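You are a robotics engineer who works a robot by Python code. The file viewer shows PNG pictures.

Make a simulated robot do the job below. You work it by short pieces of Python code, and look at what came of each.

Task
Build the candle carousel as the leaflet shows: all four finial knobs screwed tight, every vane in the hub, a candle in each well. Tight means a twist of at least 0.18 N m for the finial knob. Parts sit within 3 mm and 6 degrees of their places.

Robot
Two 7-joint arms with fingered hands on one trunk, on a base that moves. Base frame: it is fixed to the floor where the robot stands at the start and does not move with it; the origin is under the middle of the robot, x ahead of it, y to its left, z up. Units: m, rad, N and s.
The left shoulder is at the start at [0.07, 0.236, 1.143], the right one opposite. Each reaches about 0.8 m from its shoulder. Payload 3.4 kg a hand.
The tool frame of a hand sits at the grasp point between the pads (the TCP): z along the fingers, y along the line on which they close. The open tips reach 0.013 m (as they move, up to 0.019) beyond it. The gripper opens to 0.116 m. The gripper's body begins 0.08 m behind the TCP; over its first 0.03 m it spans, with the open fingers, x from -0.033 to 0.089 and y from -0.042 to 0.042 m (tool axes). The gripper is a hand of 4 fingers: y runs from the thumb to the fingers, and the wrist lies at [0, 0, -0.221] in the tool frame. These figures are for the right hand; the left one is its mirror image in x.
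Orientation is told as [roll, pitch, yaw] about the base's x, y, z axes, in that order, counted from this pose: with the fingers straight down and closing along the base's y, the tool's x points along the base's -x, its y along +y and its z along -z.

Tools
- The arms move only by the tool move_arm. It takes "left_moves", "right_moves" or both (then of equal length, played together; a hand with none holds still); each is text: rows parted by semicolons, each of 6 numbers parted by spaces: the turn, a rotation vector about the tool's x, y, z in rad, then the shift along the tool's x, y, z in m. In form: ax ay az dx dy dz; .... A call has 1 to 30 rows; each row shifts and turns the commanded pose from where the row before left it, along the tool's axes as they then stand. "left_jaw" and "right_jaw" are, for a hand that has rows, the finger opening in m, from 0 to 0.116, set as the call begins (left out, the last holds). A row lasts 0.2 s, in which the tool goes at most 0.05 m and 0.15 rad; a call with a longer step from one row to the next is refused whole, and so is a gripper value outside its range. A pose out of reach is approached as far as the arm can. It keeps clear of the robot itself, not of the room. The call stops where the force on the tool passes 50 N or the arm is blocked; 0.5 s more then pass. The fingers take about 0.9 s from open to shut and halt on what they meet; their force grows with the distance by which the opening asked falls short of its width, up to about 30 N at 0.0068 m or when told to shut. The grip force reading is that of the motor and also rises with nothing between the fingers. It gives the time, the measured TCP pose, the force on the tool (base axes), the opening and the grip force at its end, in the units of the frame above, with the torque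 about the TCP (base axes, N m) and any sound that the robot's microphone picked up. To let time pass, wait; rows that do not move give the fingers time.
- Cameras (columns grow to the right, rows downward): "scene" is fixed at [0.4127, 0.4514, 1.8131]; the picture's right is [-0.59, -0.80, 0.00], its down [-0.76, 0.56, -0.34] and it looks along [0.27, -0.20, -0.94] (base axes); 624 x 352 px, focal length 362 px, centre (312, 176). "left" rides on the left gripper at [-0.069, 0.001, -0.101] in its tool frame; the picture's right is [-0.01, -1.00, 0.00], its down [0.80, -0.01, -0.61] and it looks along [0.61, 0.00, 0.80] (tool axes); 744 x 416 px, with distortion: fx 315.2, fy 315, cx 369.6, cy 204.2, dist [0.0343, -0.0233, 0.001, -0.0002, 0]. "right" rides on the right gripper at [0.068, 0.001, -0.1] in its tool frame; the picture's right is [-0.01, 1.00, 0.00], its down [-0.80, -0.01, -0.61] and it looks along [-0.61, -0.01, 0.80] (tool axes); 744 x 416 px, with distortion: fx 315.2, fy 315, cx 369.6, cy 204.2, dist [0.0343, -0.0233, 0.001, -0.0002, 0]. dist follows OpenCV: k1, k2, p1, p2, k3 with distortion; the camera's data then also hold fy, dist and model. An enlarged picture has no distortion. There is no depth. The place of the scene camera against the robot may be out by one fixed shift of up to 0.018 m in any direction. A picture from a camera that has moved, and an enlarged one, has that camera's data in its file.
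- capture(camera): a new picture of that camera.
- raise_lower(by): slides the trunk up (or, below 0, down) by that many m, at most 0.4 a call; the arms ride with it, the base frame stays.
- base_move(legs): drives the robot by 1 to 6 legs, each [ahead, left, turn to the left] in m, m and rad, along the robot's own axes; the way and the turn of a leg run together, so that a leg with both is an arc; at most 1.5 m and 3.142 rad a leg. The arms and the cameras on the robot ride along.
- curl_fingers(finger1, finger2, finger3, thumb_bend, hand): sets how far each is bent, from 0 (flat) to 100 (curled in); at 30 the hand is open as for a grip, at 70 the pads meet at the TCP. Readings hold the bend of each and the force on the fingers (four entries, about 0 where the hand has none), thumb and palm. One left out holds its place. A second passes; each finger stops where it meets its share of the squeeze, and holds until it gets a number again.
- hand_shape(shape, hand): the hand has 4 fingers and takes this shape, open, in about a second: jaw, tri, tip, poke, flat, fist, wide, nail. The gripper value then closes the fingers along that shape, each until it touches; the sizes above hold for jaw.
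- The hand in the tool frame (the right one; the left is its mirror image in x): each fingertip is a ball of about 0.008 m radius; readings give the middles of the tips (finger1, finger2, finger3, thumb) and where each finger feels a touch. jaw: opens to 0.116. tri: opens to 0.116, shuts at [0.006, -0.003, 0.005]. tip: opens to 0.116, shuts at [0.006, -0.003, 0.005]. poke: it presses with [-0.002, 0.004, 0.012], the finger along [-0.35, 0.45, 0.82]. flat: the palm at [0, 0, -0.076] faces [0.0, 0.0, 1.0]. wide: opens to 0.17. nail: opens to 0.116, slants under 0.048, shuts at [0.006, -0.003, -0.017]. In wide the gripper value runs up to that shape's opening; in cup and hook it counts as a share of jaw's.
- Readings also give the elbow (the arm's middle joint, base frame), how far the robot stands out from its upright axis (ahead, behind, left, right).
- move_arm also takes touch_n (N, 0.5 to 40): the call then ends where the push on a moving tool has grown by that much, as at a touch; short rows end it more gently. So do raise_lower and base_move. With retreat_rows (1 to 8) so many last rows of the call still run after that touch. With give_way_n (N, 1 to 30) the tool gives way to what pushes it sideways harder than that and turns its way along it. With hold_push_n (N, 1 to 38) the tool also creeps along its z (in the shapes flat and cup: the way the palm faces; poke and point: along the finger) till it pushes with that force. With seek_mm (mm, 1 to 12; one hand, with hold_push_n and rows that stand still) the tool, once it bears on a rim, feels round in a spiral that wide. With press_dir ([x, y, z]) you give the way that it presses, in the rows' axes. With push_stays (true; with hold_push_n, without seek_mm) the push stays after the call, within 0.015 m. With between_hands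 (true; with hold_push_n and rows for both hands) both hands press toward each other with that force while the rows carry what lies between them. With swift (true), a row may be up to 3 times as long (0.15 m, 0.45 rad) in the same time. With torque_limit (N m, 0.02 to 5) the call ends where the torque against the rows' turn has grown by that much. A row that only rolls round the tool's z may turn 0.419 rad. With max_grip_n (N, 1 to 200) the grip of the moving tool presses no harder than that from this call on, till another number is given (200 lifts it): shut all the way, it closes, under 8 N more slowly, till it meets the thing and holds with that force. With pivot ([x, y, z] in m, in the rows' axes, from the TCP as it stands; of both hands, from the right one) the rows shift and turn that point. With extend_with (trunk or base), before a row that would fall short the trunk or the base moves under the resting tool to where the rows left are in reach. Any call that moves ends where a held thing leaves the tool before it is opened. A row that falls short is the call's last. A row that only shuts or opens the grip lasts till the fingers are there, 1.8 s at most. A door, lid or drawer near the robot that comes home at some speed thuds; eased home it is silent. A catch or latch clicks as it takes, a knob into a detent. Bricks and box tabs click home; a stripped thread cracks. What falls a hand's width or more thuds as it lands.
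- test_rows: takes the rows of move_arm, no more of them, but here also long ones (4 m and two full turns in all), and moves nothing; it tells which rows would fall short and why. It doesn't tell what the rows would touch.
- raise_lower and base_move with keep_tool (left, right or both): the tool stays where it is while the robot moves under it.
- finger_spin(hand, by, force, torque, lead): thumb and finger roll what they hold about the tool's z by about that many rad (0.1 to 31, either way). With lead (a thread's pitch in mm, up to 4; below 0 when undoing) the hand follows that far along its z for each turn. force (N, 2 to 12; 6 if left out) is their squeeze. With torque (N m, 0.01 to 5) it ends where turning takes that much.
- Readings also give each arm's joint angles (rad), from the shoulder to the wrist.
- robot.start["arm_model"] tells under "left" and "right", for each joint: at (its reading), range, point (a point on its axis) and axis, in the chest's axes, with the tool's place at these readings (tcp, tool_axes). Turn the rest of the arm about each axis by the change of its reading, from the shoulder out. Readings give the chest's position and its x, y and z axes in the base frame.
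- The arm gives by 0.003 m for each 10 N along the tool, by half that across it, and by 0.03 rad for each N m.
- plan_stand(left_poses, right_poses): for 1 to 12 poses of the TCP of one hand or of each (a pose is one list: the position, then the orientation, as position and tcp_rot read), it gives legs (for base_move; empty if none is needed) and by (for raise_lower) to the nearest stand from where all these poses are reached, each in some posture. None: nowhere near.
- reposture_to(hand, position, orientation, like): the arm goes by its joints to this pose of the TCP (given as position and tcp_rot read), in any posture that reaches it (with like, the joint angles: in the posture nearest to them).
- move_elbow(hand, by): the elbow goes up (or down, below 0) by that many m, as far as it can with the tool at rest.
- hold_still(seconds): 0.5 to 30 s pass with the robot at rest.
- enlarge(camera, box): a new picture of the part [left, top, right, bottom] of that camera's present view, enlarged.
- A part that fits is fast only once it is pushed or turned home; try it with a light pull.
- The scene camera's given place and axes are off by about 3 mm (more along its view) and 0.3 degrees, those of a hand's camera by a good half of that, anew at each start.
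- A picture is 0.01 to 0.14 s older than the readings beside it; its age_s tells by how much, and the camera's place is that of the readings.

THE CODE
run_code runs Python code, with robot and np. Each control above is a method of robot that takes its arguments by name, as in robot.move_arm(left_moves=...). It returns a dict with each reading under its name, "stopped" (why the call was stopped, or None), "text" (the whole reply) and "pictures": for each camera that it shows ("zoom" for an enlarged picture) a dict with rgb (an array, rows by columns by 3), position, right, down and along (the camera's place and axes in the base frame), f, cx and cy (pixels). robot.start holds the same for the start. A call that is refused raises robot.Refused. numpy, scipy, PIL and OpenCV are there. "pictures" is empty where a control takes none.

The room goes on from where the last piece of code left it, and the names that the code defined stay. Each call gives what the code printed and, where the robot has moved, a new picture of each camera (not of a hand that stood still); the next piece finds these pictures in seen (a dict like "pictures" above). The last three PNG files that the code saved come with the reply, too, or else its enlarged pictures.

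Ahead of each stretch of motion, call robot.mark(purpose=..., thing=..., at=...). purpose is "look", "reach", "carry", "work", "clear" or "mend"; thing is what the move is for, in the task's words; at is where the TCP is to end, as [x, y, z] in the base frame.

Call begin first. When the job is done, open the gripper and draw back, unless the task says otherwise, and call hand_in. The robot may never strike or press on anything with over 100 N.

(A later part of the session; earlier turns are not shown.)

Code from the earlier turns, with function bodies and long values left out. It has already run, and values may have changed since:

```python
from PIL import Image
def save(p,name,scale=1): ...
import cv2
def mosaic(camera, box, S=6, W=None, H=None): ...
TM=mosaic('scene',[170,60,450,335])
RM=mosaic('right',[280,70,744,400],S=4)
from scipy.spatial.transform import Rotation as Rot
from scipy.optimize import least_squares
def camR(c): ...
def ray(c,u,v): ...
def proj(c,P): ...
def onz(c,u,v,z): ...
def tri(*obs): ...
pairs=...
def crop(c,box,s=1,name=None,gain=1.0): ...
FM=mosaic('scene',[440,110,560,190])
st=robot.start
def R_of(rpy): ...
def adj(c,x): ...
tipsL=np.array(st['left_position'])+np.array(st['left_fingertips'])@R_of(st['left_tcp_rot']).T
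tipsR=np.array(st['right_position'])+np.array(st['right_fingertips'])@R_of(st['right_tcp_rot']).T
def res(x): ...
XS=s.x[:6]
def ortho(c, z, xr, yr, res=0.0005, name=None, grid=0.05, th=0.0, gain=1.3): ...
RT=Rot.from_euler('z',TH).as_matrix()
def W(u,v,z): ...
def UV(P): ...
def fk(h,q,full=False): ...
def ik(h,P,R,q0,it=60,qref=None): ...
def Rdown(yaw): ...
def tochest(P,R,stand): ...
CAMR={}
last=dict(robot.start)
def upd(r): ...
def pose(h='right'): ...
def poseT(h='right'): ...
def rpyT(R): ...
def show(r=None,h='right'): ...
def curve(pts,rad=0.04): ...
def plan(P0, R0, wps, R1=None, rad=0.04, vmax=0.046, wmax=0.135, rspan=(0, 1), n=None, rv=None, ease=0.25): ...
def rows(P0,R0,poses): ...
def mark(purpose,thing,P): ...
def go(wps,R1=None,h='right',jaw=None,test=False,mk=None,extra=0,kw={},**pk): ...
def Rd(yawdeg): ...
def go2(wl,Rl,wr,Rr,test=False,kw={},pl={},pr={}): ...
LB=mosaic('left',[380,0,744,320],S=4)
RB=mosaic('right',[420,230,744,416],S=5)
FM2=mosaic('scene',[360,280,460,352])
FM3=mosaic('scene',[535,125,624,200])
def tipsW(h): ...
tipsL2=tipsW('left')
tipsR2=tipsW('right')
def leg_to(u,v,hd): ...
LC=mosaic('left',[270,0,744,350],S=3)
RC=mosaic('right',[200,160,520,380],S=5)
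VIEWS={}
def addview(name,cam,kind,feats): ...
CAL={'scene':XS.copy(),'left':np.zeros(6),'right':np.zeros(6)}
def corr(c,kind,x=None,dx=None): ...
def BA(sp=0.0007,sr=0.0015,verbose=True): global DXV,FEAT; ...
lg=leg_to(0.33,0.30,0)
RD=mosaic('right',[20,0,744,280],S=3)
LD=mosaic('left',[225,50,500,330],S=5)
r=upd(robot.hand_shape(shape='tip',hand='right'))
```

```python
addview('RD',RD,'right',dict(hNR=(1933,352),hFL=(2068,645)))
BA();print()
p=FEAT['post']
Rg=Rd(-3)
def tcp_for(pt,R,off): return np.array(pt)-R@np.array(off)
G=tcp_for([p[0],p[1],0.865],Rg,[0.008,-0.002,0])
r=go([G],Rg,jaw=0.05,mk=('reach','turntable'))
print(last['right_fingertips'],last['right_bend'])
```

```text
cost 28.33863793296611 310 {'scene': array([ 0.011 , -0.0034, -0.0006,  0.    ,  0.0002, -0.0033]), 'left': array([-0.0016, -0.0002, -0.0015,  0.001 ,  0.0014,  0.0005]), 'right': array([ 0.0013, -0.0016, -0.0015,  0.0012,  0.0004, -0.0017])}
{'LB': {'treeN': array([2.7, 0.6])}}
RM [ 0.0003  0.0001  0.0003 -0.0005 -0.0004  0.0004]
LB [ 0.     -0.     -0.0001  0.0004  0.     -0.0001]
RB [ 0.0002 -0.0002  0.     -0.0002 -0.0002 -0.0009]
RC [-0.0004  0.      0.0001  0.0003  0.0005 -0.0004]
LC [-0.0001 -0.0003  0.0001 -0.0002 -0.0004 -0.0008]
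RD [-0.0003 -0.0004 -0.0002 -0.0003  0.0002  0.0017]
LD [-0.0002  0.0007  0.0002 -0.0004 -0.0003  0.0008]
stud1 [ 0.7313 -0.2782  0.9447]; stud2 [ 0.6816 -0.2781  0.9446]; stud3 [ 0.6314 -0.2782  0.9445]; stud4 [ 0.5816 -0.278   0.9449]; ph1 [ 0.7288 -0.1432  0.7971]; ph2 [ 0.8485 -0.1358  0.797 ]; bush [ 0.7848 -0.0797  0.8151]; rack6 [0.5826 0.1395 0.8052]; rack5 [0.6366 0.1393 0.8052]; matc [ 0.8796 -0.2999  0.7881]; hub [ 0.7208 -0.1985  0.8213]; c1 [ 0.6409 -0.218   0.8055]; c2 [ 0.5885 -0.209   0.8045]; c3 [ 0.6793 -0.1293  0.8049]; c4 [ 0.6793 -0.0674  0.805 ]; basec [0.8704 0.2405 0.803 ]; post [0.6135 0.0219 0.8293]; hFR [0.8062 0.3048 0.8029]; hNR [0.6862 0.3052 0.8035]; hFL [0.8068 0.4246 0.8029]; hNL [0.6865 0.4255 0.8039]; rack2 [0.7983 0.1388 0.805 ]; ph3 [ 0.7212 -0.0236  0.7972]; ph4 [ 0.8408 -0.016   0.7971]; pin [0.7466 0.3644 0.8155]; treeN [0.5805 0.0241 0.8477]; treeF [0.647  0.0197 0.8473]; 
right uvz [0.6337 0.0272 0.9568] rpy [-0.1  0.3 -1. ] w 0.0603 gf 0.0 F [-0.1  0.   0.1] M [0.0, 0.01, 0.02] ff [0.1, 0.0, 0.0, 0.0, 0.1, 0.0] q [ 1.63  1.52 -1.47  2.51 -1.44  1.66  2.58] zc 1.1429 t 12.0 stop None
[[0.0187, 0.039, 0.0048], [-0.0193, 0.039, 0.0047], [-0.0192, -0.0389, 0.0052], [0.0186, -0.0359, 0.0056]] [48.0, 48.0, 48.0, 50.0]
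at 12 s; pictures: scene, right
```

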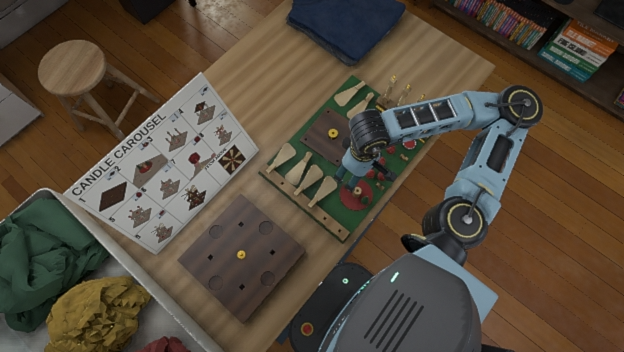

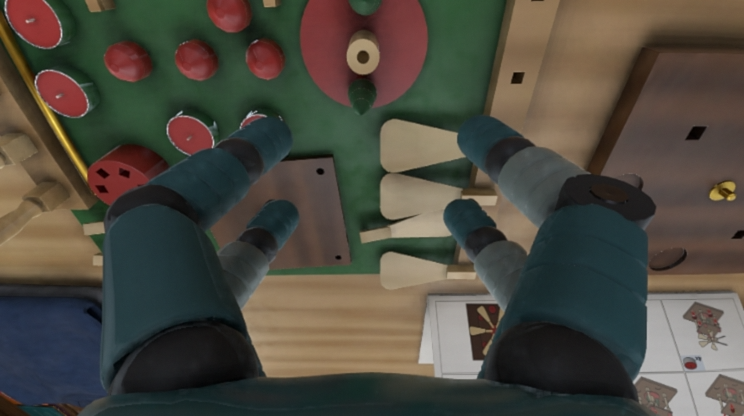

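```python
print(r['text'])
q=np.array(last['right_joint angles']);P,Rt,pts,ax=fk('right',q,1);print(pts,np.linalg.norm(pts[5]-pts[1]))
r=go([G],Rg,test=True)
```

```text
clock: 12.0
left_position: [0.4623, 0.745, 1.0928]
left_tcp_rot: [0.002, 0.289, 2.263]
left_wrist_force: [-0.2, -0.4, -0.5]
left_moment: [0.0, -0.01, -0.02]
left_grip_width: 0.116
left_grasp_force: 0.1
left_shape: jaw
left_bend: [30.0, 30.0, 30.0, 30.0]
left_finger forces: [0.0, 0.1, 0.0, 0.0, 0.0, 0.1]
left_fingertips: [[-0.0187, 0.067, 0.0051], [0.0188, 0.0665, 0.005], [0.0183, -0.0656, 0.0046], [-0.0184, -0.0657, 0.0048]]
left_joint angles: [1.408, 1.888, -0.785, 2.32, -0.922, 1.728, 1.065]
left_elbow: [0.1563, 0.8582, 1.173]
right_position: [0.611, 0.1701, 0.9568]
right_tcp_rot: [-0.002, 0.005, 0.212]
right_wrist_force: [-0.1, 0.0, 0.1]
right_moment: [0.0, 0.01, 0.02]
right_grip_width: 0.0603
right_grasp_force: 0.0
right_shape: tip
right_bend: [48.0, 48.0, 48.0, 50.0]
right_finger forces: [0.1, 0.0, 0.0, 0.0, 0.1, 0.0]
right_fingertips: [[0.0187, 0.039, 0.0048], [-0.0193, 0.039, 0.0047], [-0.0192, -0.0389, 0.0052], [0.0186, -0.0359, 0.0056]]
right_joint angles: [1.628, 1.524, -1.471, 2.512, -1.442, 1.663, 2.576]
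right_elbow: [0.4805, -0.1018, 1.1456]
right hand out of reach, approached as far as the arm can: row 2 (row 2: joint 4 at its end (1 is at the shoulder); short by 0.03 m and 0.017 rad)
right joints allow a turn about the tool's z of: [0.349, -5.585]
trunk travel left (down, up): [-0.649, 0.291]
robot x, y, heading: [0.2584, 0.3684, 0.228]
stands out: [0.363, 0.263, 0.573, 0.571]
chest position: [0.2588, 0.3673, 1.1429]
chest axes: [[0.9748, 0.223, -0.001], [-0.223, 0.9748, -0.0003], [0.0009, 0.0005, 1.0]]
[[ 0.0667 -0.1704  0.0001]
 [ 0.0667 -0.2373  0.    ]
 [ 0.0706 -0.3193  0.0002]
 [ 0.1078 -0.5092  0.0051]
 [ 0.1842 -0.444   0.0178]
 [ 0.2962 -0.2717  0.0369]
 [ 0.2963 -0.2718 -0.0181]] 0.23497129714355727
3 right hand would fall short: row 1, 2, 3 (row 1: joint 4 at its end (1 is at the shoulder); short by 0.017 m and 0.0 rad; the last pose is in reach with the trunk moved by 0.05 m; with extend_with the robot looks for a place from which the rows are in reach)
right fingertips at the last pose, as now bent (base frame): [[0.575, 0.193, 0.86], [0.612, 0.2, 0.86], [0.624, 0.131, 0.86], [0.587, 0.124, 0.86]]
at 12 s; pictures: scene, right
```

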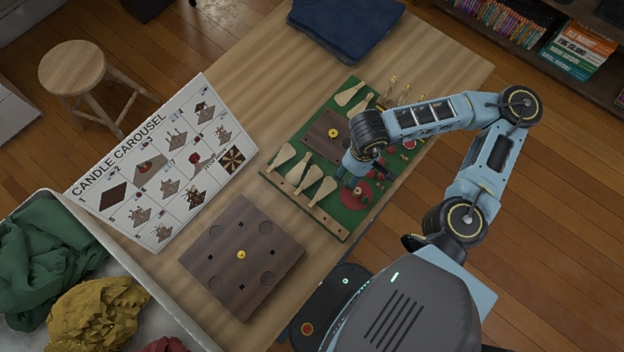

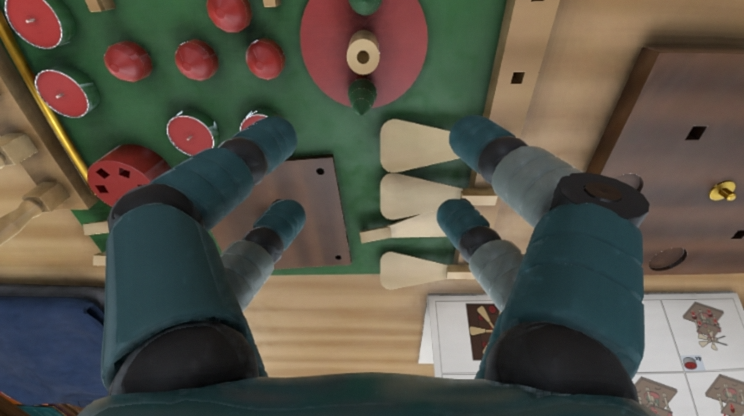

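```python
r=robot.capture(camera='right');print(r['text']);print(r.keys())
import inspect
print([m for m in dir(robot) if not m.startswith('_')])
r=upd(robot.hold_still(seconds=0.5));show();print(last['right_fingertips'],last['right_bend'])
```

```text
taken
dict_keys(['stopped', 'text', 'taken', 'pictures'])
['Refused', 'start']
right uvz [0.6337 0.0272 0.9569] rpy [-0.1  0.2 -1. ] w 0.0461 gf 0.0 F [-0.1 -0.2 -1.1] M [-0.02, 0.01, 0.01] ff [0.1, 0.0, 0.0, 0.1, 0.0, 0.1] q [ 1.63  1.52 -1.47  2.51 -1.44  1.66  2.58] zc 1.1429 t 12.7 stop None
[[0.0186, 0.0295, 0.0038], [-0.0191, 0.0306, 0.0034], [-0.019, -0.03, 0.004], [0.0188, -0.0314, 0.0036]] [55.0, 55.0, 55.0, 54.0]
at 13 s; pictures: scene, right
```

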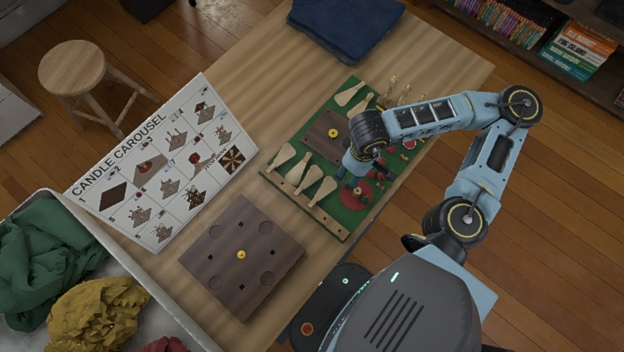

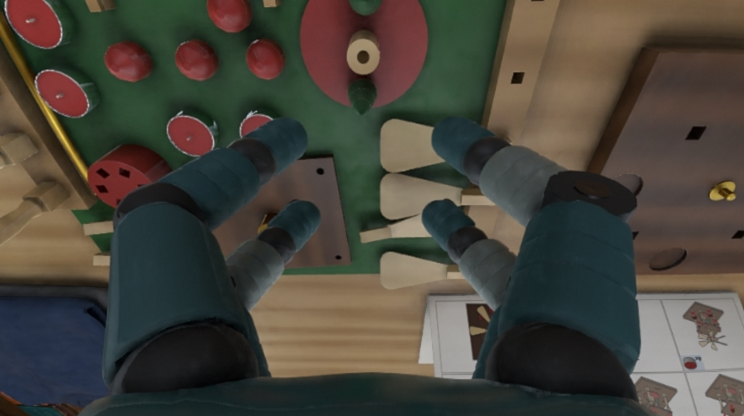

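```python
def goc(wps,R1=None,**k):
    # test first, move only if every row is in reach
    h=k.get('h','right');P0,R0=poseT(h)
    pk={a:b for a,b in k.items() if a in('rad','vmax','wmax','rspan','n','rv','ease')}
    t=robot.test_rows(**{h+'_moves':rows(P0,R0,plan(P0,R0,wps,R1,**pk))})
    if 'every row is in reach' not in t['text']:
        print('NOT MOVED',t['text']);raise RuntimeError('reach')
    r=go(wps,R1,**k)
    for l in r['text'].split('\n'):
        if l.split(':')[0] not in KNOWN: print('  >>',l)
    return r
KNOWN={k for k in st.keys()}|{"left joints allow a turn about the tool's z of","right joints allow a turn about the tool's z of"}
PIN1=np.array([0.0188,0,0.004])
G=tcp_for([p[0],p[1],0.819],Rg,PIN1);print(G)
r=goc([[0.643,0.023,0.92],[G[0],G[1],0.865],G],Rg,mk=('reach','turntable'),vmax=0.035)
def snap(cam,P,half,S=6,name=None,gain=1.0):
    c=robot.capture(camera=cam)['pictures'][cam];c2=corr({k:v for k,v in c.items() if k!='dist'},cam)
    u,v=proj(c2,RT@np.array(P));hx,hy=(half,half) if np.isscalar(half) else half
    m=mosaic(cam,[max(0,int(u-hx)),max(0,int(v-hy)),min(c['rgb'].shape[1],int(u+hx)),min(c['rgb'].shape[0],int(v+hy))],S=S)
    m['kind']=cam
    if name:
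        im=np.clip((m['rgb']/255.)**(1/gain)*255,0,255).astype(np.uint8);Image.fromarray(im).save(name)
    return m
A=snap('right',p,(120,100),S=4,name='a.png')
print(proj(corr(A,'right'),RT@p))
```

```text
[0.6323 0.0209 0.823 ]
right uvz [0.6308 0.0209 0.8227] rpy [ 0.1  0.3 -3.1] w 0.0494 gf 0.1 F [ 0.2 -0.8  0.6] M [-0.01, 0.0, -0.02] ff [0.0, 0.0, 0.0, 0.0, 0.0, 0.0] q [ 1.29  1.5  -1.7   2.45 -1.9   1.33  2.61] zc 1.1429 t 14.5 stop None
[480.2972 403.2735]
at 14 s; pictures: scene, right, a.png
```

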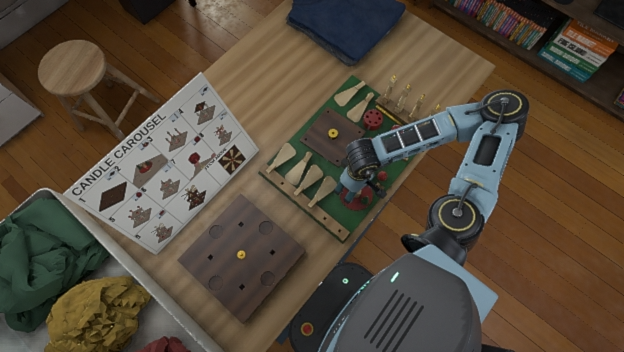

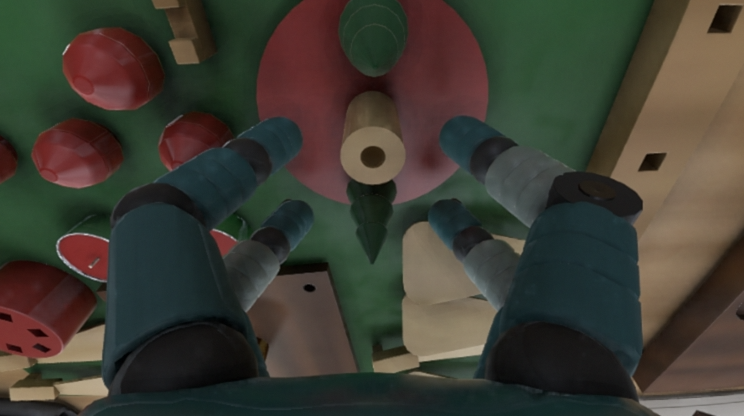

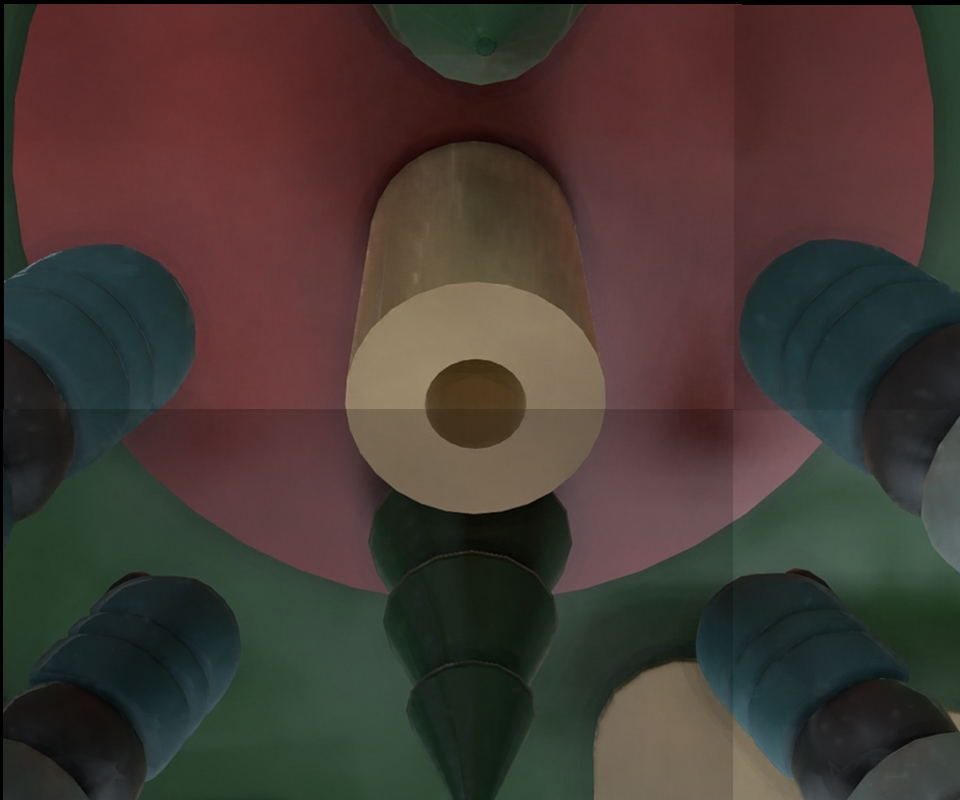

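```python
def toolP(P,h='right'):
    P0,R0=poseT(h);return (np.asarray(P)-P0)@R0
def onzT(c,u,v,z): return UV(onz(corr(c,c['kind']),u+0.5,v+0.5,z))
def prj(c,P): return proj(corr(c,c['kind']),np.atleast_2d(P)@RT.T)-0.5
def tipsT(h='right'):
    P,R=poseT(h);return P+np.array(last[h+'_fingertips'])@R.T
pp=onzT(A,475.5,404,0.8293);print(pp,toolP(pp),last['right_fingertips']);print(prj(A,tipsT()))
def overlay(c,pts=None,lines=None,name='o.png',circ=None,gain=1.2,s=1):
    im=np.clip((c['rgb']/255.)**(1/gain)*255,0,255).astype(np.uint8).copy()
    if s!=1: im=cv2.resize(im,None,fx=s,fy=s,interpolation=cv2.INTER_CUBIC)
    f=lambda P:((np.atleast_2d(prj(c,P))+0.5)*s-0.5)
    if pts is not None:
        for q in f(pts): cv2.drawMarker(im,(int(round(q[0])),int(round(q[1]))),(0,255,255),cv2.MARKER_CROSS,9,1)
    for L in (lines or []):
        cv2.polylines(im,[np.round(f(L)*16).astype(np.int32)],False,(0,255,255),1,cv2.LINE_AA,4)
    for P,rad in (circ or []):
        q=f(P)[0];d=(RT@P-c['position'])@c['along'];cv2.circle(im,(int(q[0]),int(q[1])),int(rad*c['f']*s/d),(255,255,0),1,cv2.LINE_AA)
    if name: Image.fromarray(im).save(name)
    return im
overlay(A,pts=tipsT(),circ=[(t,0.008) for t in tipsT()]);
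```

```text
[0.6136 0.0215 0.8293] [ 0.0173 -0.0002 -0.0065] [[0.0188, 0.0329, 0.0046], [-0.0192, 0.0329, 0.0043], [-0.0192, -0.033, 0.0053], [0.0195, -0.0326, 0.004]]
[[842.7388 326.2309]
 [782.2598 652.1128]
 [175.2405 649.5039]
 [113.6392 327.3433]]
at 14 s; pictures: o.png
```

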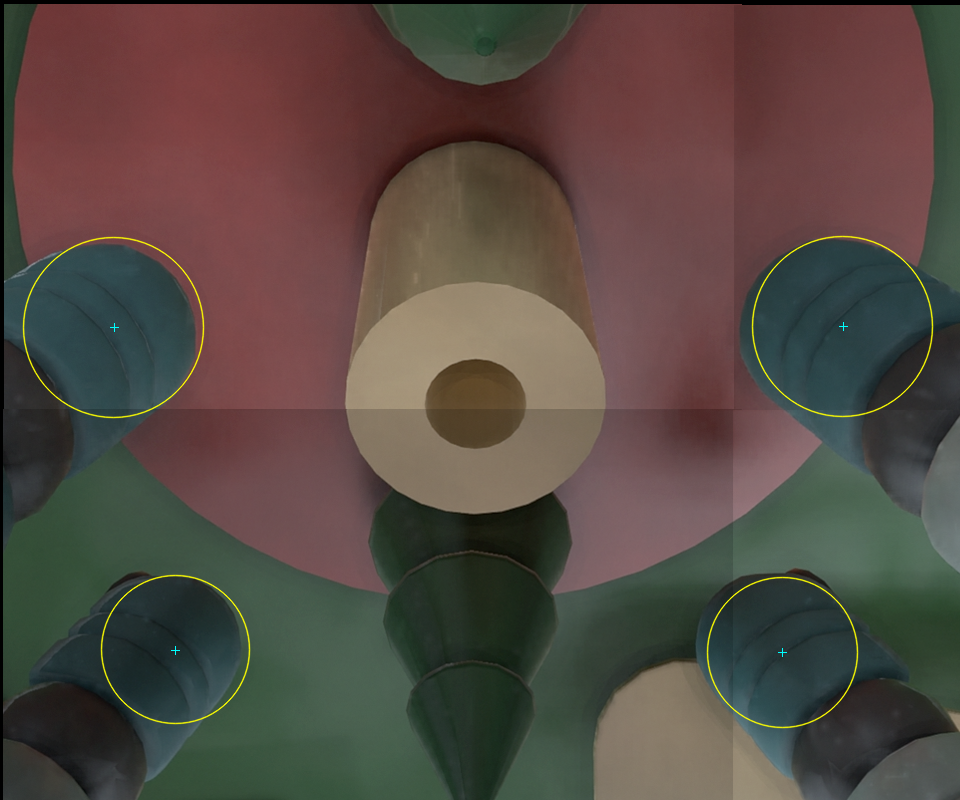

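```python
TIPOBS=[]
def tipobs(c,uv,h='right'):
    P,R=pose(h);TIPOBS.append(({k:v for k,v in c.items() if k!='rgb'},h,P+np.array(last[h+'_fingertips'])@R.T,np.array(uv,float)))
tipobs(A,[(832,328),(771,652),(165,650),(103,329)])
addview('A0',A,'right',dict(post=(475.5,404),treeN=(485,46)))
def BA(sp=0.0007,sr=0.0015,verbose=True):
    global FEAT,DXV
    cnt={}
    for n,(c,k,f) in VIEWS.items():
        for a in f:cnt[a]=cnt.get(a,0)+1
    names=[a for a in cnt if cnt[a]>1];hv=[n for n in VIEWS if VIEWS[n][1]!='scene']
    P0=[tri(*[(corr(c,k),*f[a]) for c,k,f in VIEWS.values() if a in f])[0] for a in names]
    x0=np.r_[CAL['scene'],CAL['left'],CAL['right'],np.zeros(6*len(hv)),np.ravel(P0)];o=18+6*len(hv)
    def res(x,det=False):
        cal=dict(scene=x[:6],left=x[6:12],right=x[12:18]);P=x[o:].reshape(-1,3);r=[];D={}
        for n,(c,k,f) in VIEWS.items():
            dx=x[18+6*hv.index(n):24+6*hv.index(n)] if n in hv else None
            cc=corr(c,k,cal[k],dx);ids=[i for i,a in enumerate(names) if a in f]
            if ids:
                e=np.atleast_2d(proj(cc,P[ids]))-np.array([f[names[i]] for i in ids])-0.5
                r+=list(e.ravel()/1.2);D[n]={names[i]:e[j].round(1) for j,i in enumerate(ids) if abs(e[j]).max()>2.5}
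            if dx is not None:r+=list(dx[:3]/sp)+list(dx[3:]/sr)
        for j,(c,k,T,uv) in enumerate(TIPOBS):
            e=proj(corr(c,k,cal[k]),T)-uv-0.5;r+=list(e.ravel()/4);D['tips%d'%j]={0:e.round(1).ravel()}
        r+=list((proj(corr(TM,'scene',cal['scene']),tipsL[:2])-[[817,1333],[883,1425]]).ravel()/4)
        r+=list((proj(corr(FM,'scene',cal['scene']),tipsR[:2])-[[177,369],[108,294]]).ravel()/4)
        r+=list((proj(corr(FM2,'scene',cal['scene']),tipsL2[2:])-[[138,117],[88,224]]).ravel()/4)
        r+=list((proj(corr(FM3,'scene',cal['scene']),tipsR2[:2])-[[168,349],[98,278]]).ravel()/4)
        r+=list(x[:3]/0.01)+list(x[3:6]/0.004)
        for b in(6,12): r+=list(x[b:b+3]/0.0015)+list(x[b+3:b+6]/0.0025)
        return D if det else np.array(r)
    s=least_squares(res,x0,loss='soft_l1',f_scale=2,x_scale=1e-3,max_nfev=30);x=s.x
    CAL.update(scene=x[:6],left=x[6:12],right=x[12:18])
    FEAT={a:UV(p) for a,p in zip(names,x[o:].reshape(-1,3))};DXV={n:x[18+6*i:24+6*i] for i,n in enumerate(hv)}
    if verbose:
        print('cost',s.cost,len(s.fun),CAL);print({n:d for n,d in res(x,True).items() if d})
        for n in hv[-4:]:print(n,DXV[n])
        for a in names:print(a,FEAT[a],end='; ')
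        print()
BA()
pp=onzT(A,475.5,404,FEAT['post'][2]);print(toolP(pp))
P0,R0=poseT();d=toolP(pp)-[0.019,0,0];d[2]=0
r=goc([P0+R0@d],mk=('reach','turntable'))
r=upd(robot.curl_fingers(finger1=75,thumb_bend=75,hand='right'));show();print(last['right_fingertips'],last['right_bend'])
A=snap('right',p,(120,100),S=4,name='a.png')
```

```text
cost 29.566664736644213 328 {'scene': array([ 0.0114, -0.0037, -0.0004,  0.0008,  0.0008, -0.0031]), 'left': array([-0.0021, -0.0003, -0.0016,  0.001 ,  0.0016,  0.0005]), 'right': array([ 0.0015, -0.0006, -0.0016,  0.0014,  0.0004, -0.0017])}
{'LB': {'treeN': array([3.2, 0.4])}, 'tips0': {0: array([-1. , -0.5,  1.6,  0.7,  1.6, -0. ,  0.3, -0.4])}}
LC [-0.     -0.0003  0.0001 -0.0002 -0.0004 -0.0008]
RD [-0.0002 -0.0006 -0.0002 -0.0004  0.0002  0.0016]
LD [-0.0002  0.0007  0.0002 -0.0004 -0.0003  0.0008]
A0 [-0.0002  0.      0.0002  0.     -0.0001 -0.    ]
stud1 [ 0.7311 -0.2773  0.9449]; stud2 [ 0.6815 -0.2773  0.9448]; stud3 [ 0.6313 -0.2773  0.9447]; stud4 [ 0.5815 -0.2772  0.9451]; ph1 [ 0.7286 -0.1424  0.7974]; ph2 [ 0.8482 -0.135   0.7973]; bush [ 0.7846 -0.079   0.8154]; rack6 [0.5825 0.1401 0.8055]; rack5 [0.6364 0.1399 0.8054]; matc [ 0.8793 -0.299   0.7884]; hub [ 0.7206 -0.1977  0.8215]; c1 [ 0.6407 -0.2172  0.8059]; c2 [ 0.5884 -0.2082  0.8048]; c3 [ 0.6791 -0.1285  0.8052]; c4 [ 0.6792 -0.0667  0.8053]; basec [0.8701 0.2411 0.8032]; post [0.6134 0.0226 0.8295]; hFR [0.806  0.3054 0.8031]; hNR [0.686  0.3057 0.8037]; hFL [0.8065 0.4251 0.8031]; hNL [0.6863 0.426  0.8041]; rack2 [0.7981 0.1394 0.8052]; ph3 [ 0.721  -0.0229  0.7975]; ph4 [ 0.8405 -0.0153  0.7974]; pin [0.7464 0.3649 0.8157]; treeN [0.5806 0.0249 0.8478]; treeF [0.6469 0.0204 0.8475]; 
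[ 0.0175  0.0008 -0.0067]
right uvz [0.6325 0.0222 0.8224] rpy [ 0.1  0.3 -3.1] w 0.0494 gf 0.1 F [0.8 0.2 0.2] M [0.02, 0.0, 0.0] ff [0.0, 0.1, 0.0, 0.1, 0.0, 0.0] q [ 1.3   1.5  -1.7   2.44 -1.9   1.33  2.61] zc 1.1429 t 14.9 stop None
right uvz [0.6328 0.0223 0.8225] rpy [ 0.1  0.3 -3.1] w 0.0 gf 0.1 F [ 0.1 -0.5  0. ] M [-0.01, 0.0, -0.03] ff [0.1, 0.0, 0.0, 0.1, 0.0, 0.0] q [ 1.3   1.5  -1.7   2.44 -1.9   1.33  2.61] zc 1.1429 t 15.9 stop None
[[0.0188, 0.0144, 0.0036], [-0.0192, 0.0329, 0.0043], [-0.0192, -0.033, 0.0053], [0.0188, 0.0018, 0.0012]] [67.0, 53.0, 53.0, 73.0]
at 16 s; pictures: scene, right, a.png
```

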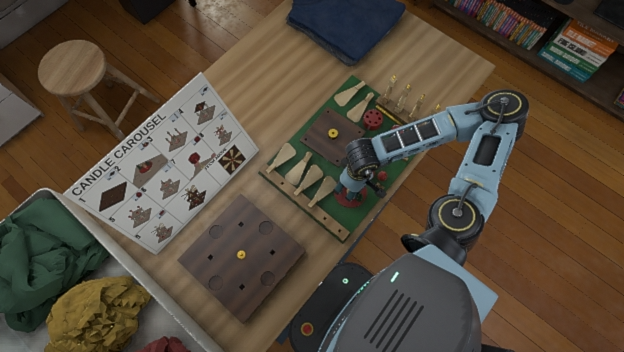

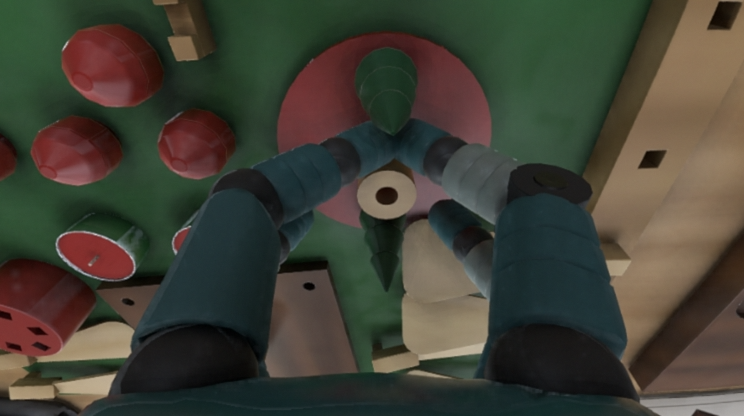

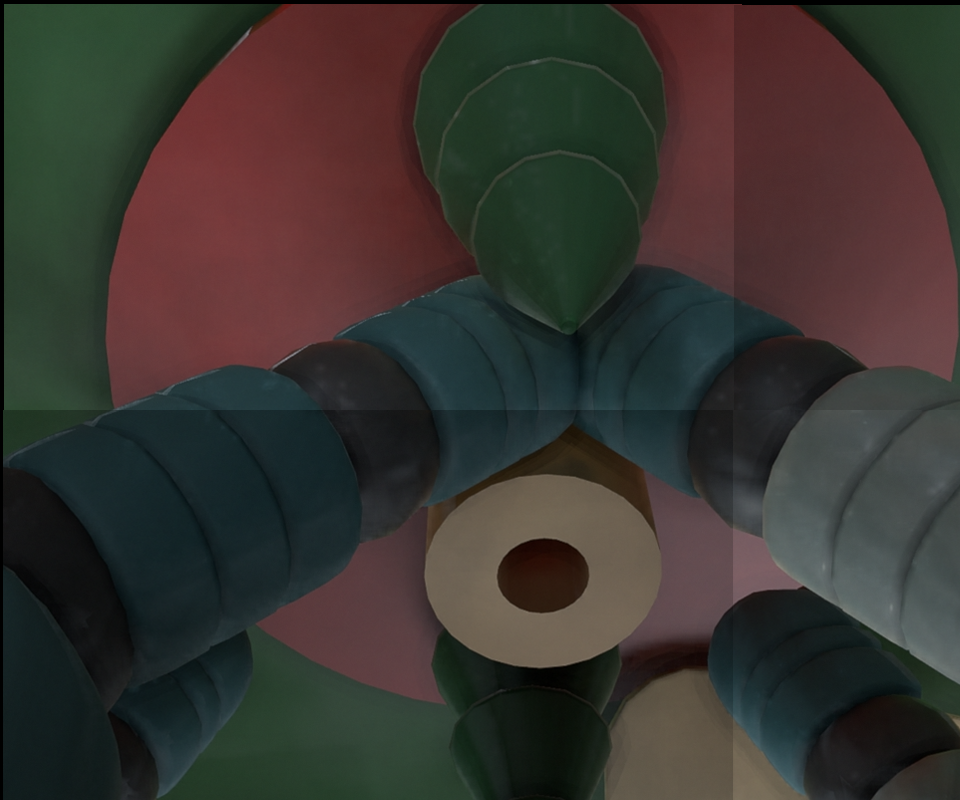

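```python
print(r['text'])
B=snap('left',[0.64,0.03,0.81],(45,40),name='b.png',gain=1.4)
Cc=snap('scene',[0.64,0.03,0.81],(45,40),name='c.png',gain=1.4)
A=snap('right',[0.64,0.03,0.81],(170,150),S=3,name='a.png',gain=1.4)
```

```text
clock: 15.9
left_position: [0.4624, 0.7449, 1.0928]
left_tcp_rot: [0.002, 0.289, 2.265]
left_wrist_force: [0.0, -0.8, -0.7]
left_mean force: [0.0, 0.04, -0.03]
left_moment: [0.01, -0.01, -0.02]
left_grip_width: 0.116
left_grasp_force: 0.1
left_shape: jaw
left_bend: [30.0, 30.0, 30.0, 30.0]
left_finger forces: [0.1, 0.0, 0.0, 0.0, 0.1, 0.0]
left_fingertips: [[-0.0187, 0.067, 0.0051], [0.0188, 0.0665, 0.005], [0.0183, -0.0656, 0.0046], [-0.0184, -0.0657, 0.0048]]
left_joint angles: [1.408, 1.888, -0.785, 2.32, -0.922, 1.728, 1.065]
left_elbow: [0.1563, 0.8582, 1.173]
right_position: [0.6113, 0.1651, 0.8225]
right_tcp_rot: [0.002, 0.005, 0.175]
right_wrist_force: [0.2, -0.5, 0.0]
right_mean force: [-0.27, -0.11, 0.09]
right_moment: [-0.01, 0.0, -0.03]
right_grip_width: 0.0
right_grasp_force: 0.1
right_shape: fingers
right_bend: [67.0, 53.0, 53.0, 73.0]
right_finger forces: [0.1, 0.0, 0.0, 0.1, 0.0, 0.0]
right_fingertips: [[0.0188, 0.0144, 0.0036], [-0.0192, 0.0329, 0.0043], [-0.0192, -0.033, 0.0053], [0.0188, 0.0018, 0.0012]]
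right_joint angles: [1.295, 1.497, -1.703, 2.445, -1.899, 1.33, 2.609]
right_elbow: [0.4857, -0.1006, 1.128]
trunk travel left (down, up): [-0.649, 0.291]
robot x, y, heading: [0.2584, 0.3684, 0.228]
stands out: [0.363, 0.263, 0.573, 0.571]
chest position: [0.2589, 0.3672, 1.1429]
chest axes: [[0.9748, 0.223, -0.0011], [-0.223, 0.9748, -0.0002], [0.0011, 0.0004, 1.0]]
at 16 s; pictures: b.png, c.png, a.png
```

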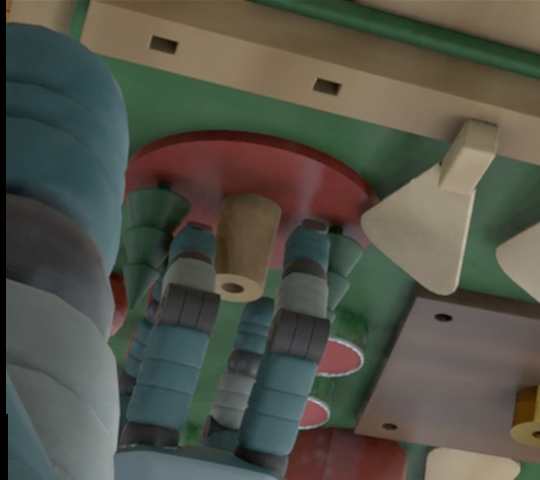

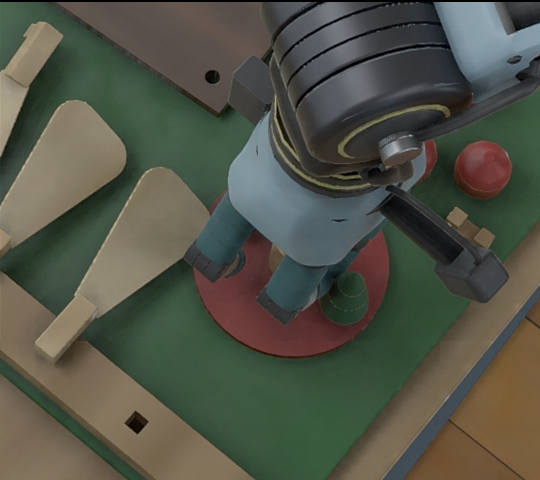

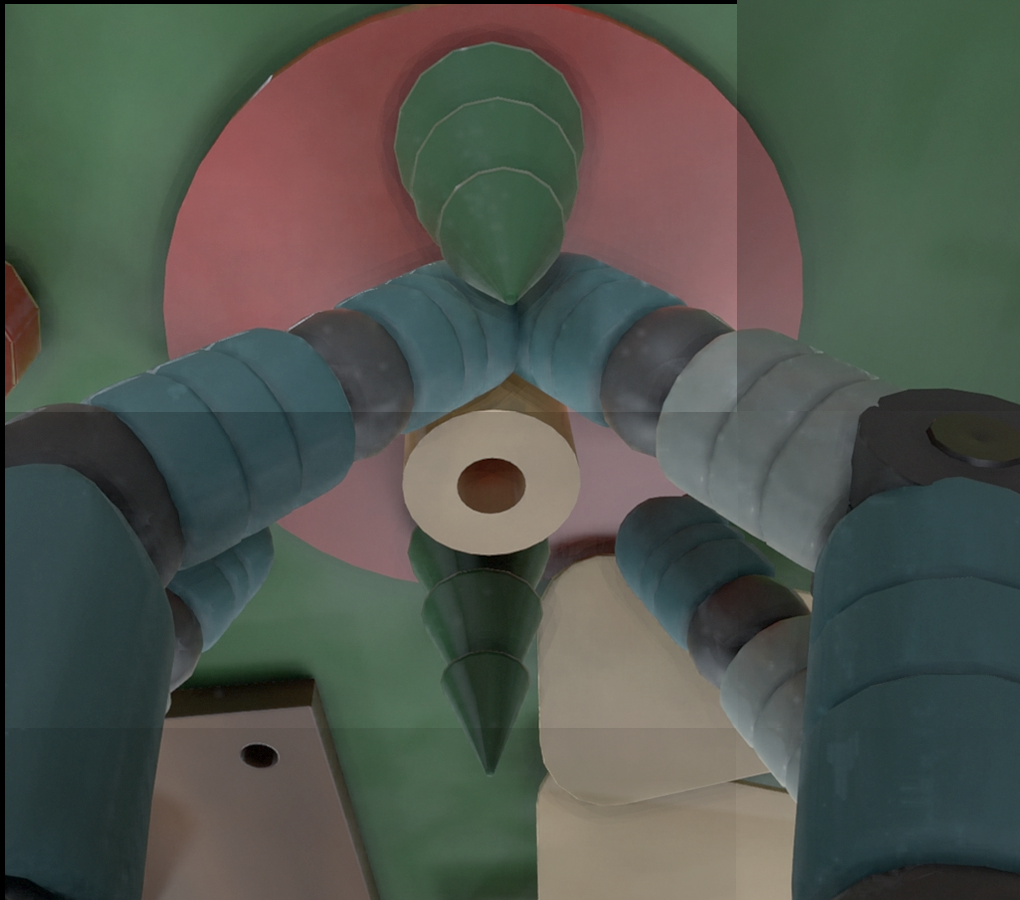

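```python
post=onzT(A,491,484,0.8295);tN=onzT(A,513,303,0.8477);tF=onzT(A,490,773,0.8477);print(post,tN,tF,np.degrees(np.arctan2(*(tF-tN)[1::-1])))
for z in (0.794,0.795,0.796):
    E=np.array([onzT(A,*q,z) for q in[(163,305),(803,275),(270,80),(700,72),(280,527),(400,578)]]);print(z,np.linalg.norm(E[:,:2]-post[:2],axis=1))
mark('mend','turntable',[post[0],post[1],0.835])
P0,R0=poseT()
r=goc([[P0[0],P0[1]+0.003,0.834]],jaw=0.072,n=4)
Rg=Rd(35)
r=goc([[post[0],post[1],0.832],[post[0],post[1],0.806]],Rg,jaw=0.102,rspan=(0,0.35),rad=0.01,vmax=0.012,mk=('mend','turntable'))
print(last['right_fingertips'])
A=snap('right',[0.63,0.03,0.795],(230,150),S=3,name='a.png',gain=1.4)
B=snap('left',[0.64,0.03,0.81],(45,40),name='b.png',gain=1.4)
```

```text
[0.6315 0.0267 0.8295] [0.5993 0.0287 0.8477] [0.664  0.0248 0.8477] -3.4552091485534246
0.794 [0.0478 0.048  0.0475 0.0477 0.0486 0.0483]
0.795 [0.0476 0.0477 0.0476 0.0477 0.0479 0.0474]
0.796 [0.0474 0.0474 0.0477 0.0477 0.0472 0.0466]
right uvz [0.6327 0.0234 0.8338] rpy [ 0.   0.3 -3.1] w 0.0714 gf 0.1 F [-0.4  0.4  0.5] M [0.02, -0.04, 0.02] ff [0.0, 0.1, 0.1, 0.1, 0.1, 0.0] q [ 1.31  1.5  -1.68  2.46 -1.87  1.36  2.62] zc 1.1429 t 17.1 stop None
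right uvz [0.6312 0.0261 0.8059] rpy [ 0.2  0.1 34.9] w 0.102 gf 0.0 F [ 0.2  0.1 -0.7] M [0.0, 0.0, -0.02] ff [0.0, 0.1, 0.0, 0.0, 0.0, 0.0] q [ 1.23  1.46 -1.7   2.43 -1.96  1.3   1.98] zc 1.1429 t 19.2 stop None
[[0.0184, 0.0591, 0.0055], [-0.0193, 0.0585, 0.0049], [-0.0184, -0.0595, 0.0046], [0.0193, -0.0591, 0.0048]]
at 19 s; pictures: scene, right, a.png, b.png
```

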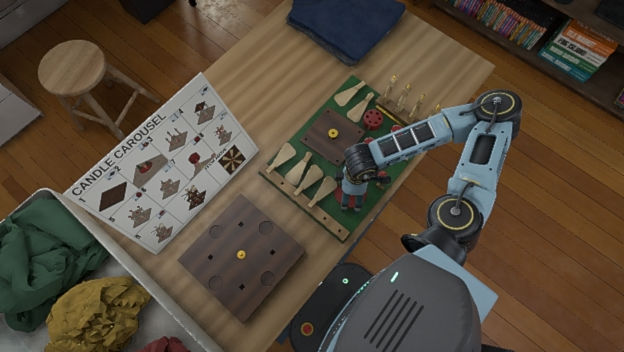

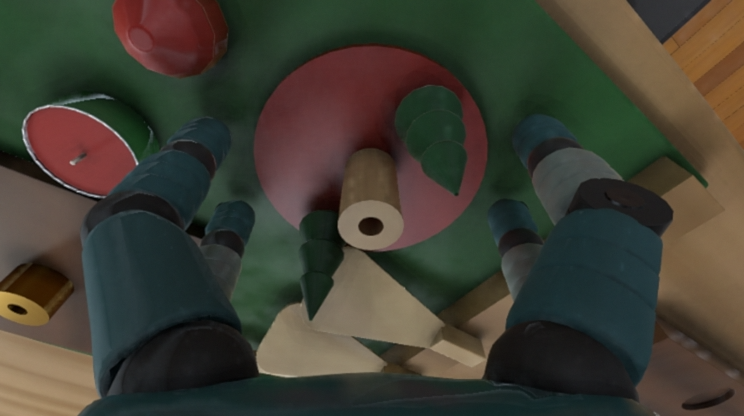

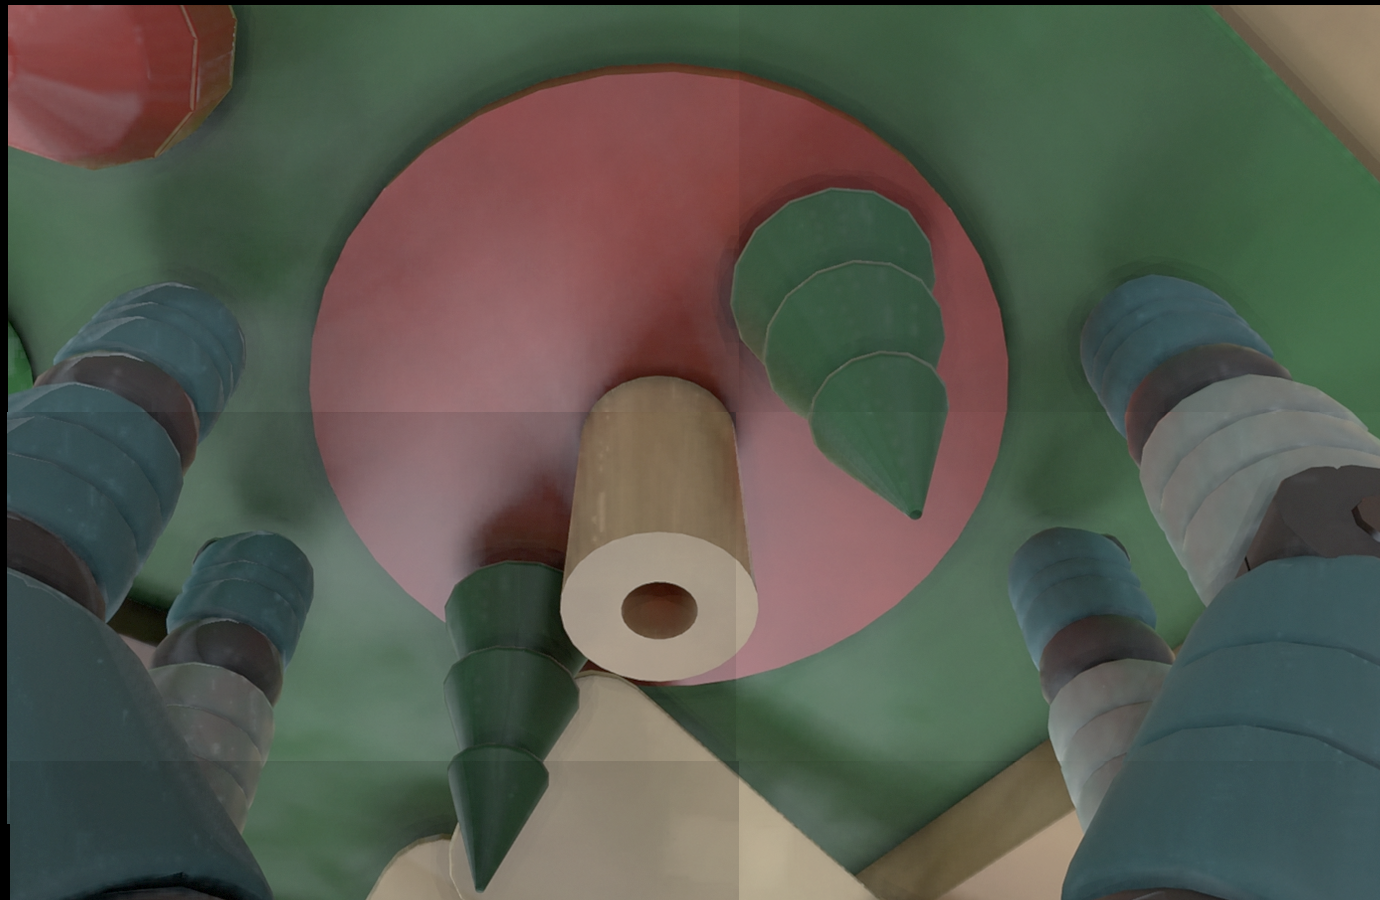

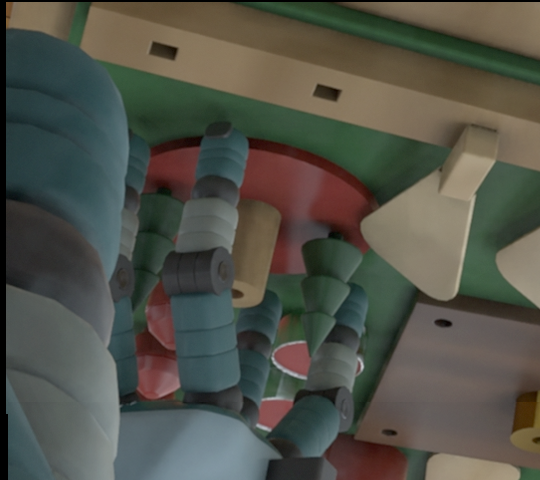

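```python
def extra(r):
    for l in r['text'].split('\n'):
        if l.split(':')[0] not in KNOWN: print('  >>',l)
KNOWN|={'left_mean force'}
def zrows(d,n): return '; '.join(['0 0 0 0 0 %.5f'%(d/n)]*n)
def still(n): return '; '.join(['0 0 0 0 0 0']*n)
mark('reach','turntable',[post[0],post[1],0.802])
r=upd(robot.move_arm(right_moves=zrows(0.008,8),touch_n=2.5));show();extra(r)
r=upd(robot.move_arm(right_moves=still(1),right_jaw=0.0,max_grip_n=12));show();extra(r);print(last['right_fingertips'])
A=snap('right',[0.63,0.03,0.795],(200,120),S=3,name='a.png',gain=1.4)
```

```text
right uvz [0.6319 0.0261 0.7998] rpy [ 0.2  0.1 34.9] w 0.102 gf 0.1 F [-0.8  0.7  1.7] M [-0.01, 0.03, 0.01] ff [0.3, 0.3, 0.3, 0.0, 0.4, 0.0] q [ 1.22  1.45 -1.7   2.41 -1.97  1.29  1.98] zc 1.1429 t 21.9 stop stopped in row 8 (right hand): the force on the tool changed by as much as was asked; the commanded pose now lies on the row's line, as far along as the tool got
  >> right_touch: [[0.019, 0.0591, 0.0122], [-0.0186, 0.0604, 0.0122], [-0.0183, -0.0585, 0.0123], [0.0197, -0.059, 0.0116]]
  >> stopped in row 8 (right hand): the force on the tool changed by as much as was asked; the commanded pose now lies on the row's line, as far along as the tool got
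right uvz [0.6319 0.0259 0.7998] rpy [ 0.2  0.1 34.9] w 0.083 gf 0.1 F [ 0.1 -0.8  1.6] M [0.0, -0.01, 0.0] ff [0.4, 0.4, 0.4, 0.1, 0.4, 0.1] q [ 1.22  1.45 -1.7   2.41 -1.97  1.29  1.98] zc 1.143 t 22.8 stop None
  >> right_mean force: [-0.02, -0.17, 1.81]
  >> right_touch: [[0.0196, 0.0511, 0.0124], [-0.0196, 0.0519, 0.0119], [-0.0187, -0.0508, 0.0125], [0.0183, -0.0499, 0.0121]]
[[0.0193, 0.0504, 0.0045], [-0.0189, 0.0505, 0.0045], [-0.0192, -0.0497, 0.0048], [0.0192, -0.0495, 0.0046]]
at 23 s; pictures: scene, right, a.png
```

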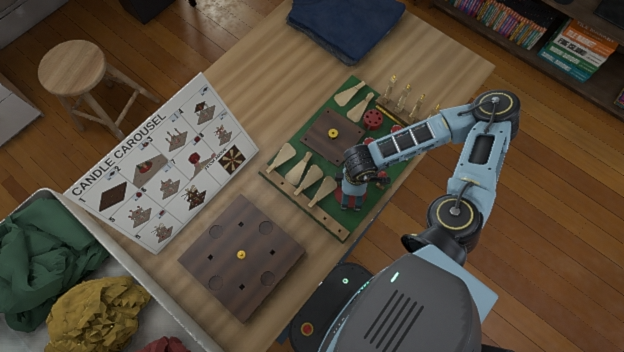

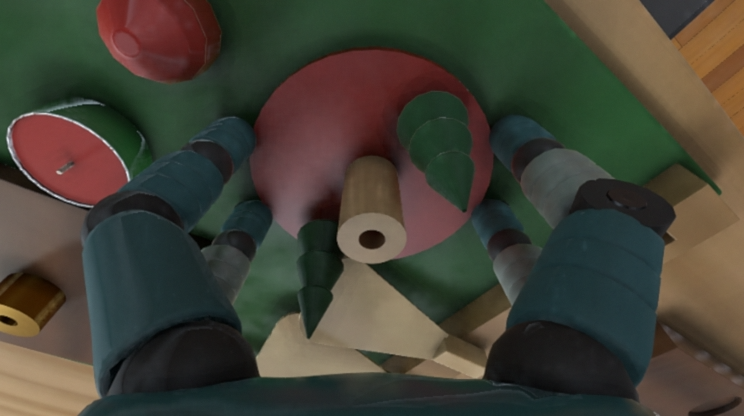

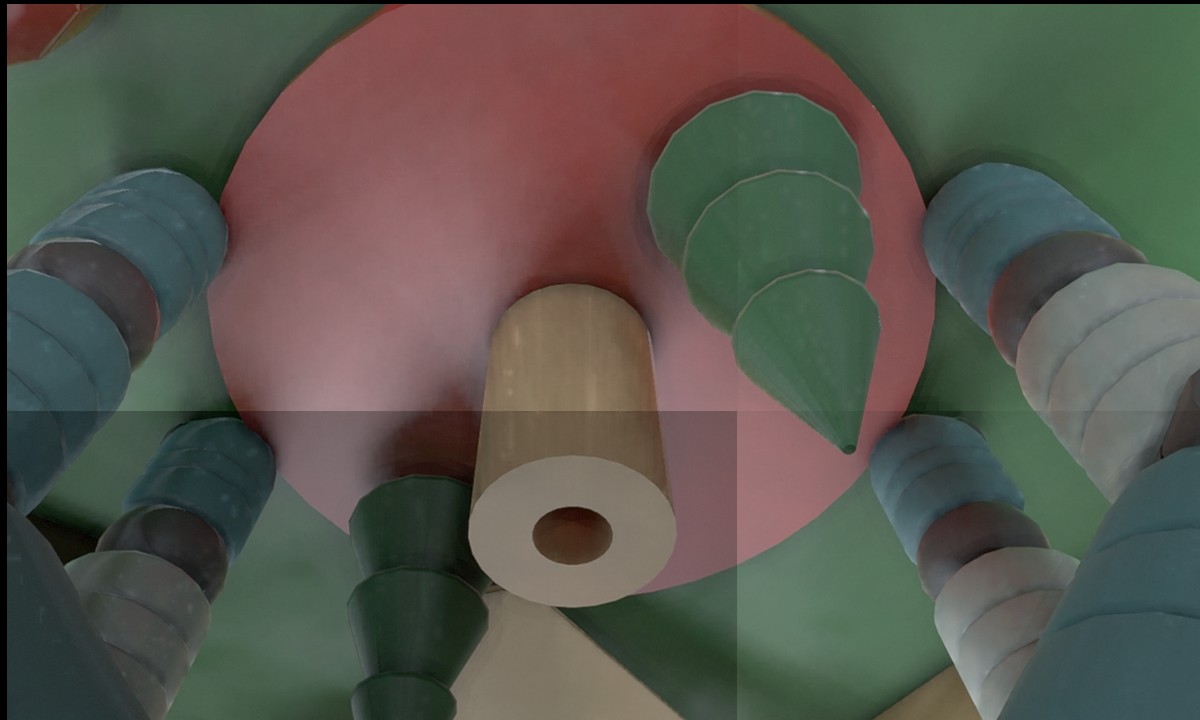

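```python
r=upd(robot.hold_still(seconds=0.5));show();extra(r);print(last['right_fingertips'])
```

```text
right uvz [0.6319 0.0261 0.8001] rpy [ 0.2  0.1 34.9] w 0.0774 gf 5.1 F [ 0.9 -0.5  2.2] M [-0.03, -0.02, -0.02] ff [2.3, 2.0, 2.2, 0.1, 2.8, 0.1] q [ 1.22  1.45 -1.7   2.42 -1.97  1.29  1.98] zc 1.143 t 23.3 stop None
  >> right_mean force: [-0.1, -0.16, 1.63]
  >> right_touch: [[0.0167, 0.045, 0.0093], [-0.0167, 0.0421, 0.0069], [-0.0158, -0.0423, 0.0068], [0.0171, -0.0434, 0.0097]]
[[0.0195, 0.048, 0.005], [-0.0196, 0.0478, 0.0033], [-0.0188, -0.047, 0.0043], [0.0192, -0.0462, 0.0049]]
at 23 s; pictures: scene, right
```

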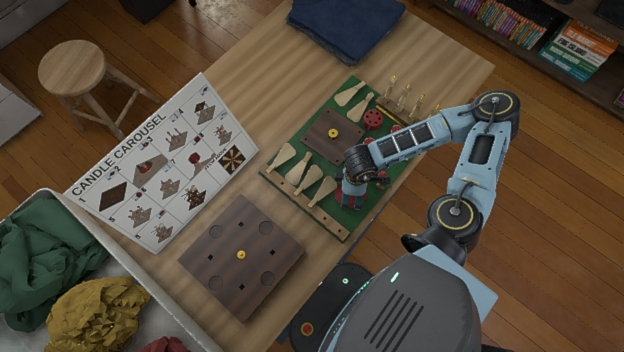

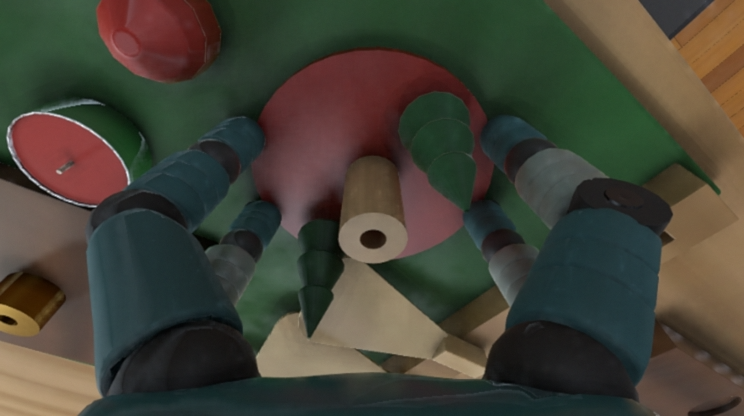

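```python
A0=snap('right',[0.6315,0.0267,0.8295],(60,50),S=6)
P0,R0=poseT()
r=goc([P0+[-0.002,0,0.004],P0+[-0.010,-0.003,0.006]],rad=0.003,vmax=0.004,mk=('carry','turntable'));print(last['right_fingertips'])
A=snap('right',[0.62,0.025,0.80],(200,120),S=3,name='a.png',gain=1.4)
B=snap('left',[0.63,0.03,0.81],(45,40),name='b.png',gain=1.4)
```

```text
right uvz [0.6216 0.0251 0.8066] rpy [ 0.2  0.1 34.9] w 0.0607 gf 12.4 F [ 0.5 -0.4 -0.1] M [-0.03, 0.0, -0.01] ff [9.7, 8.5, 9.1, 0.0, 8.6, 0.0] q [ 1.21  1.5  -1.7   2.46 -1.98  1.29  1.98] zc 1.1429 t 24.9 stop None
  >> right_touch: [[0.0171, 0.0375, 0.0091], [-0.0142, 0.0431, 0.0126], [-0.0148, -0.0436, 0.0124], [0.0153, -0.0413, 0.0131]]
[[0.0186, 0.0378, 0.0053], [-0.0189, 0.0399, 0.0047], [-0.019, -0.0404, 0.0049], [0.019, -0.0362, 0.0045]]
at 25 s; pictures: scene, right, a.png, b.png
```

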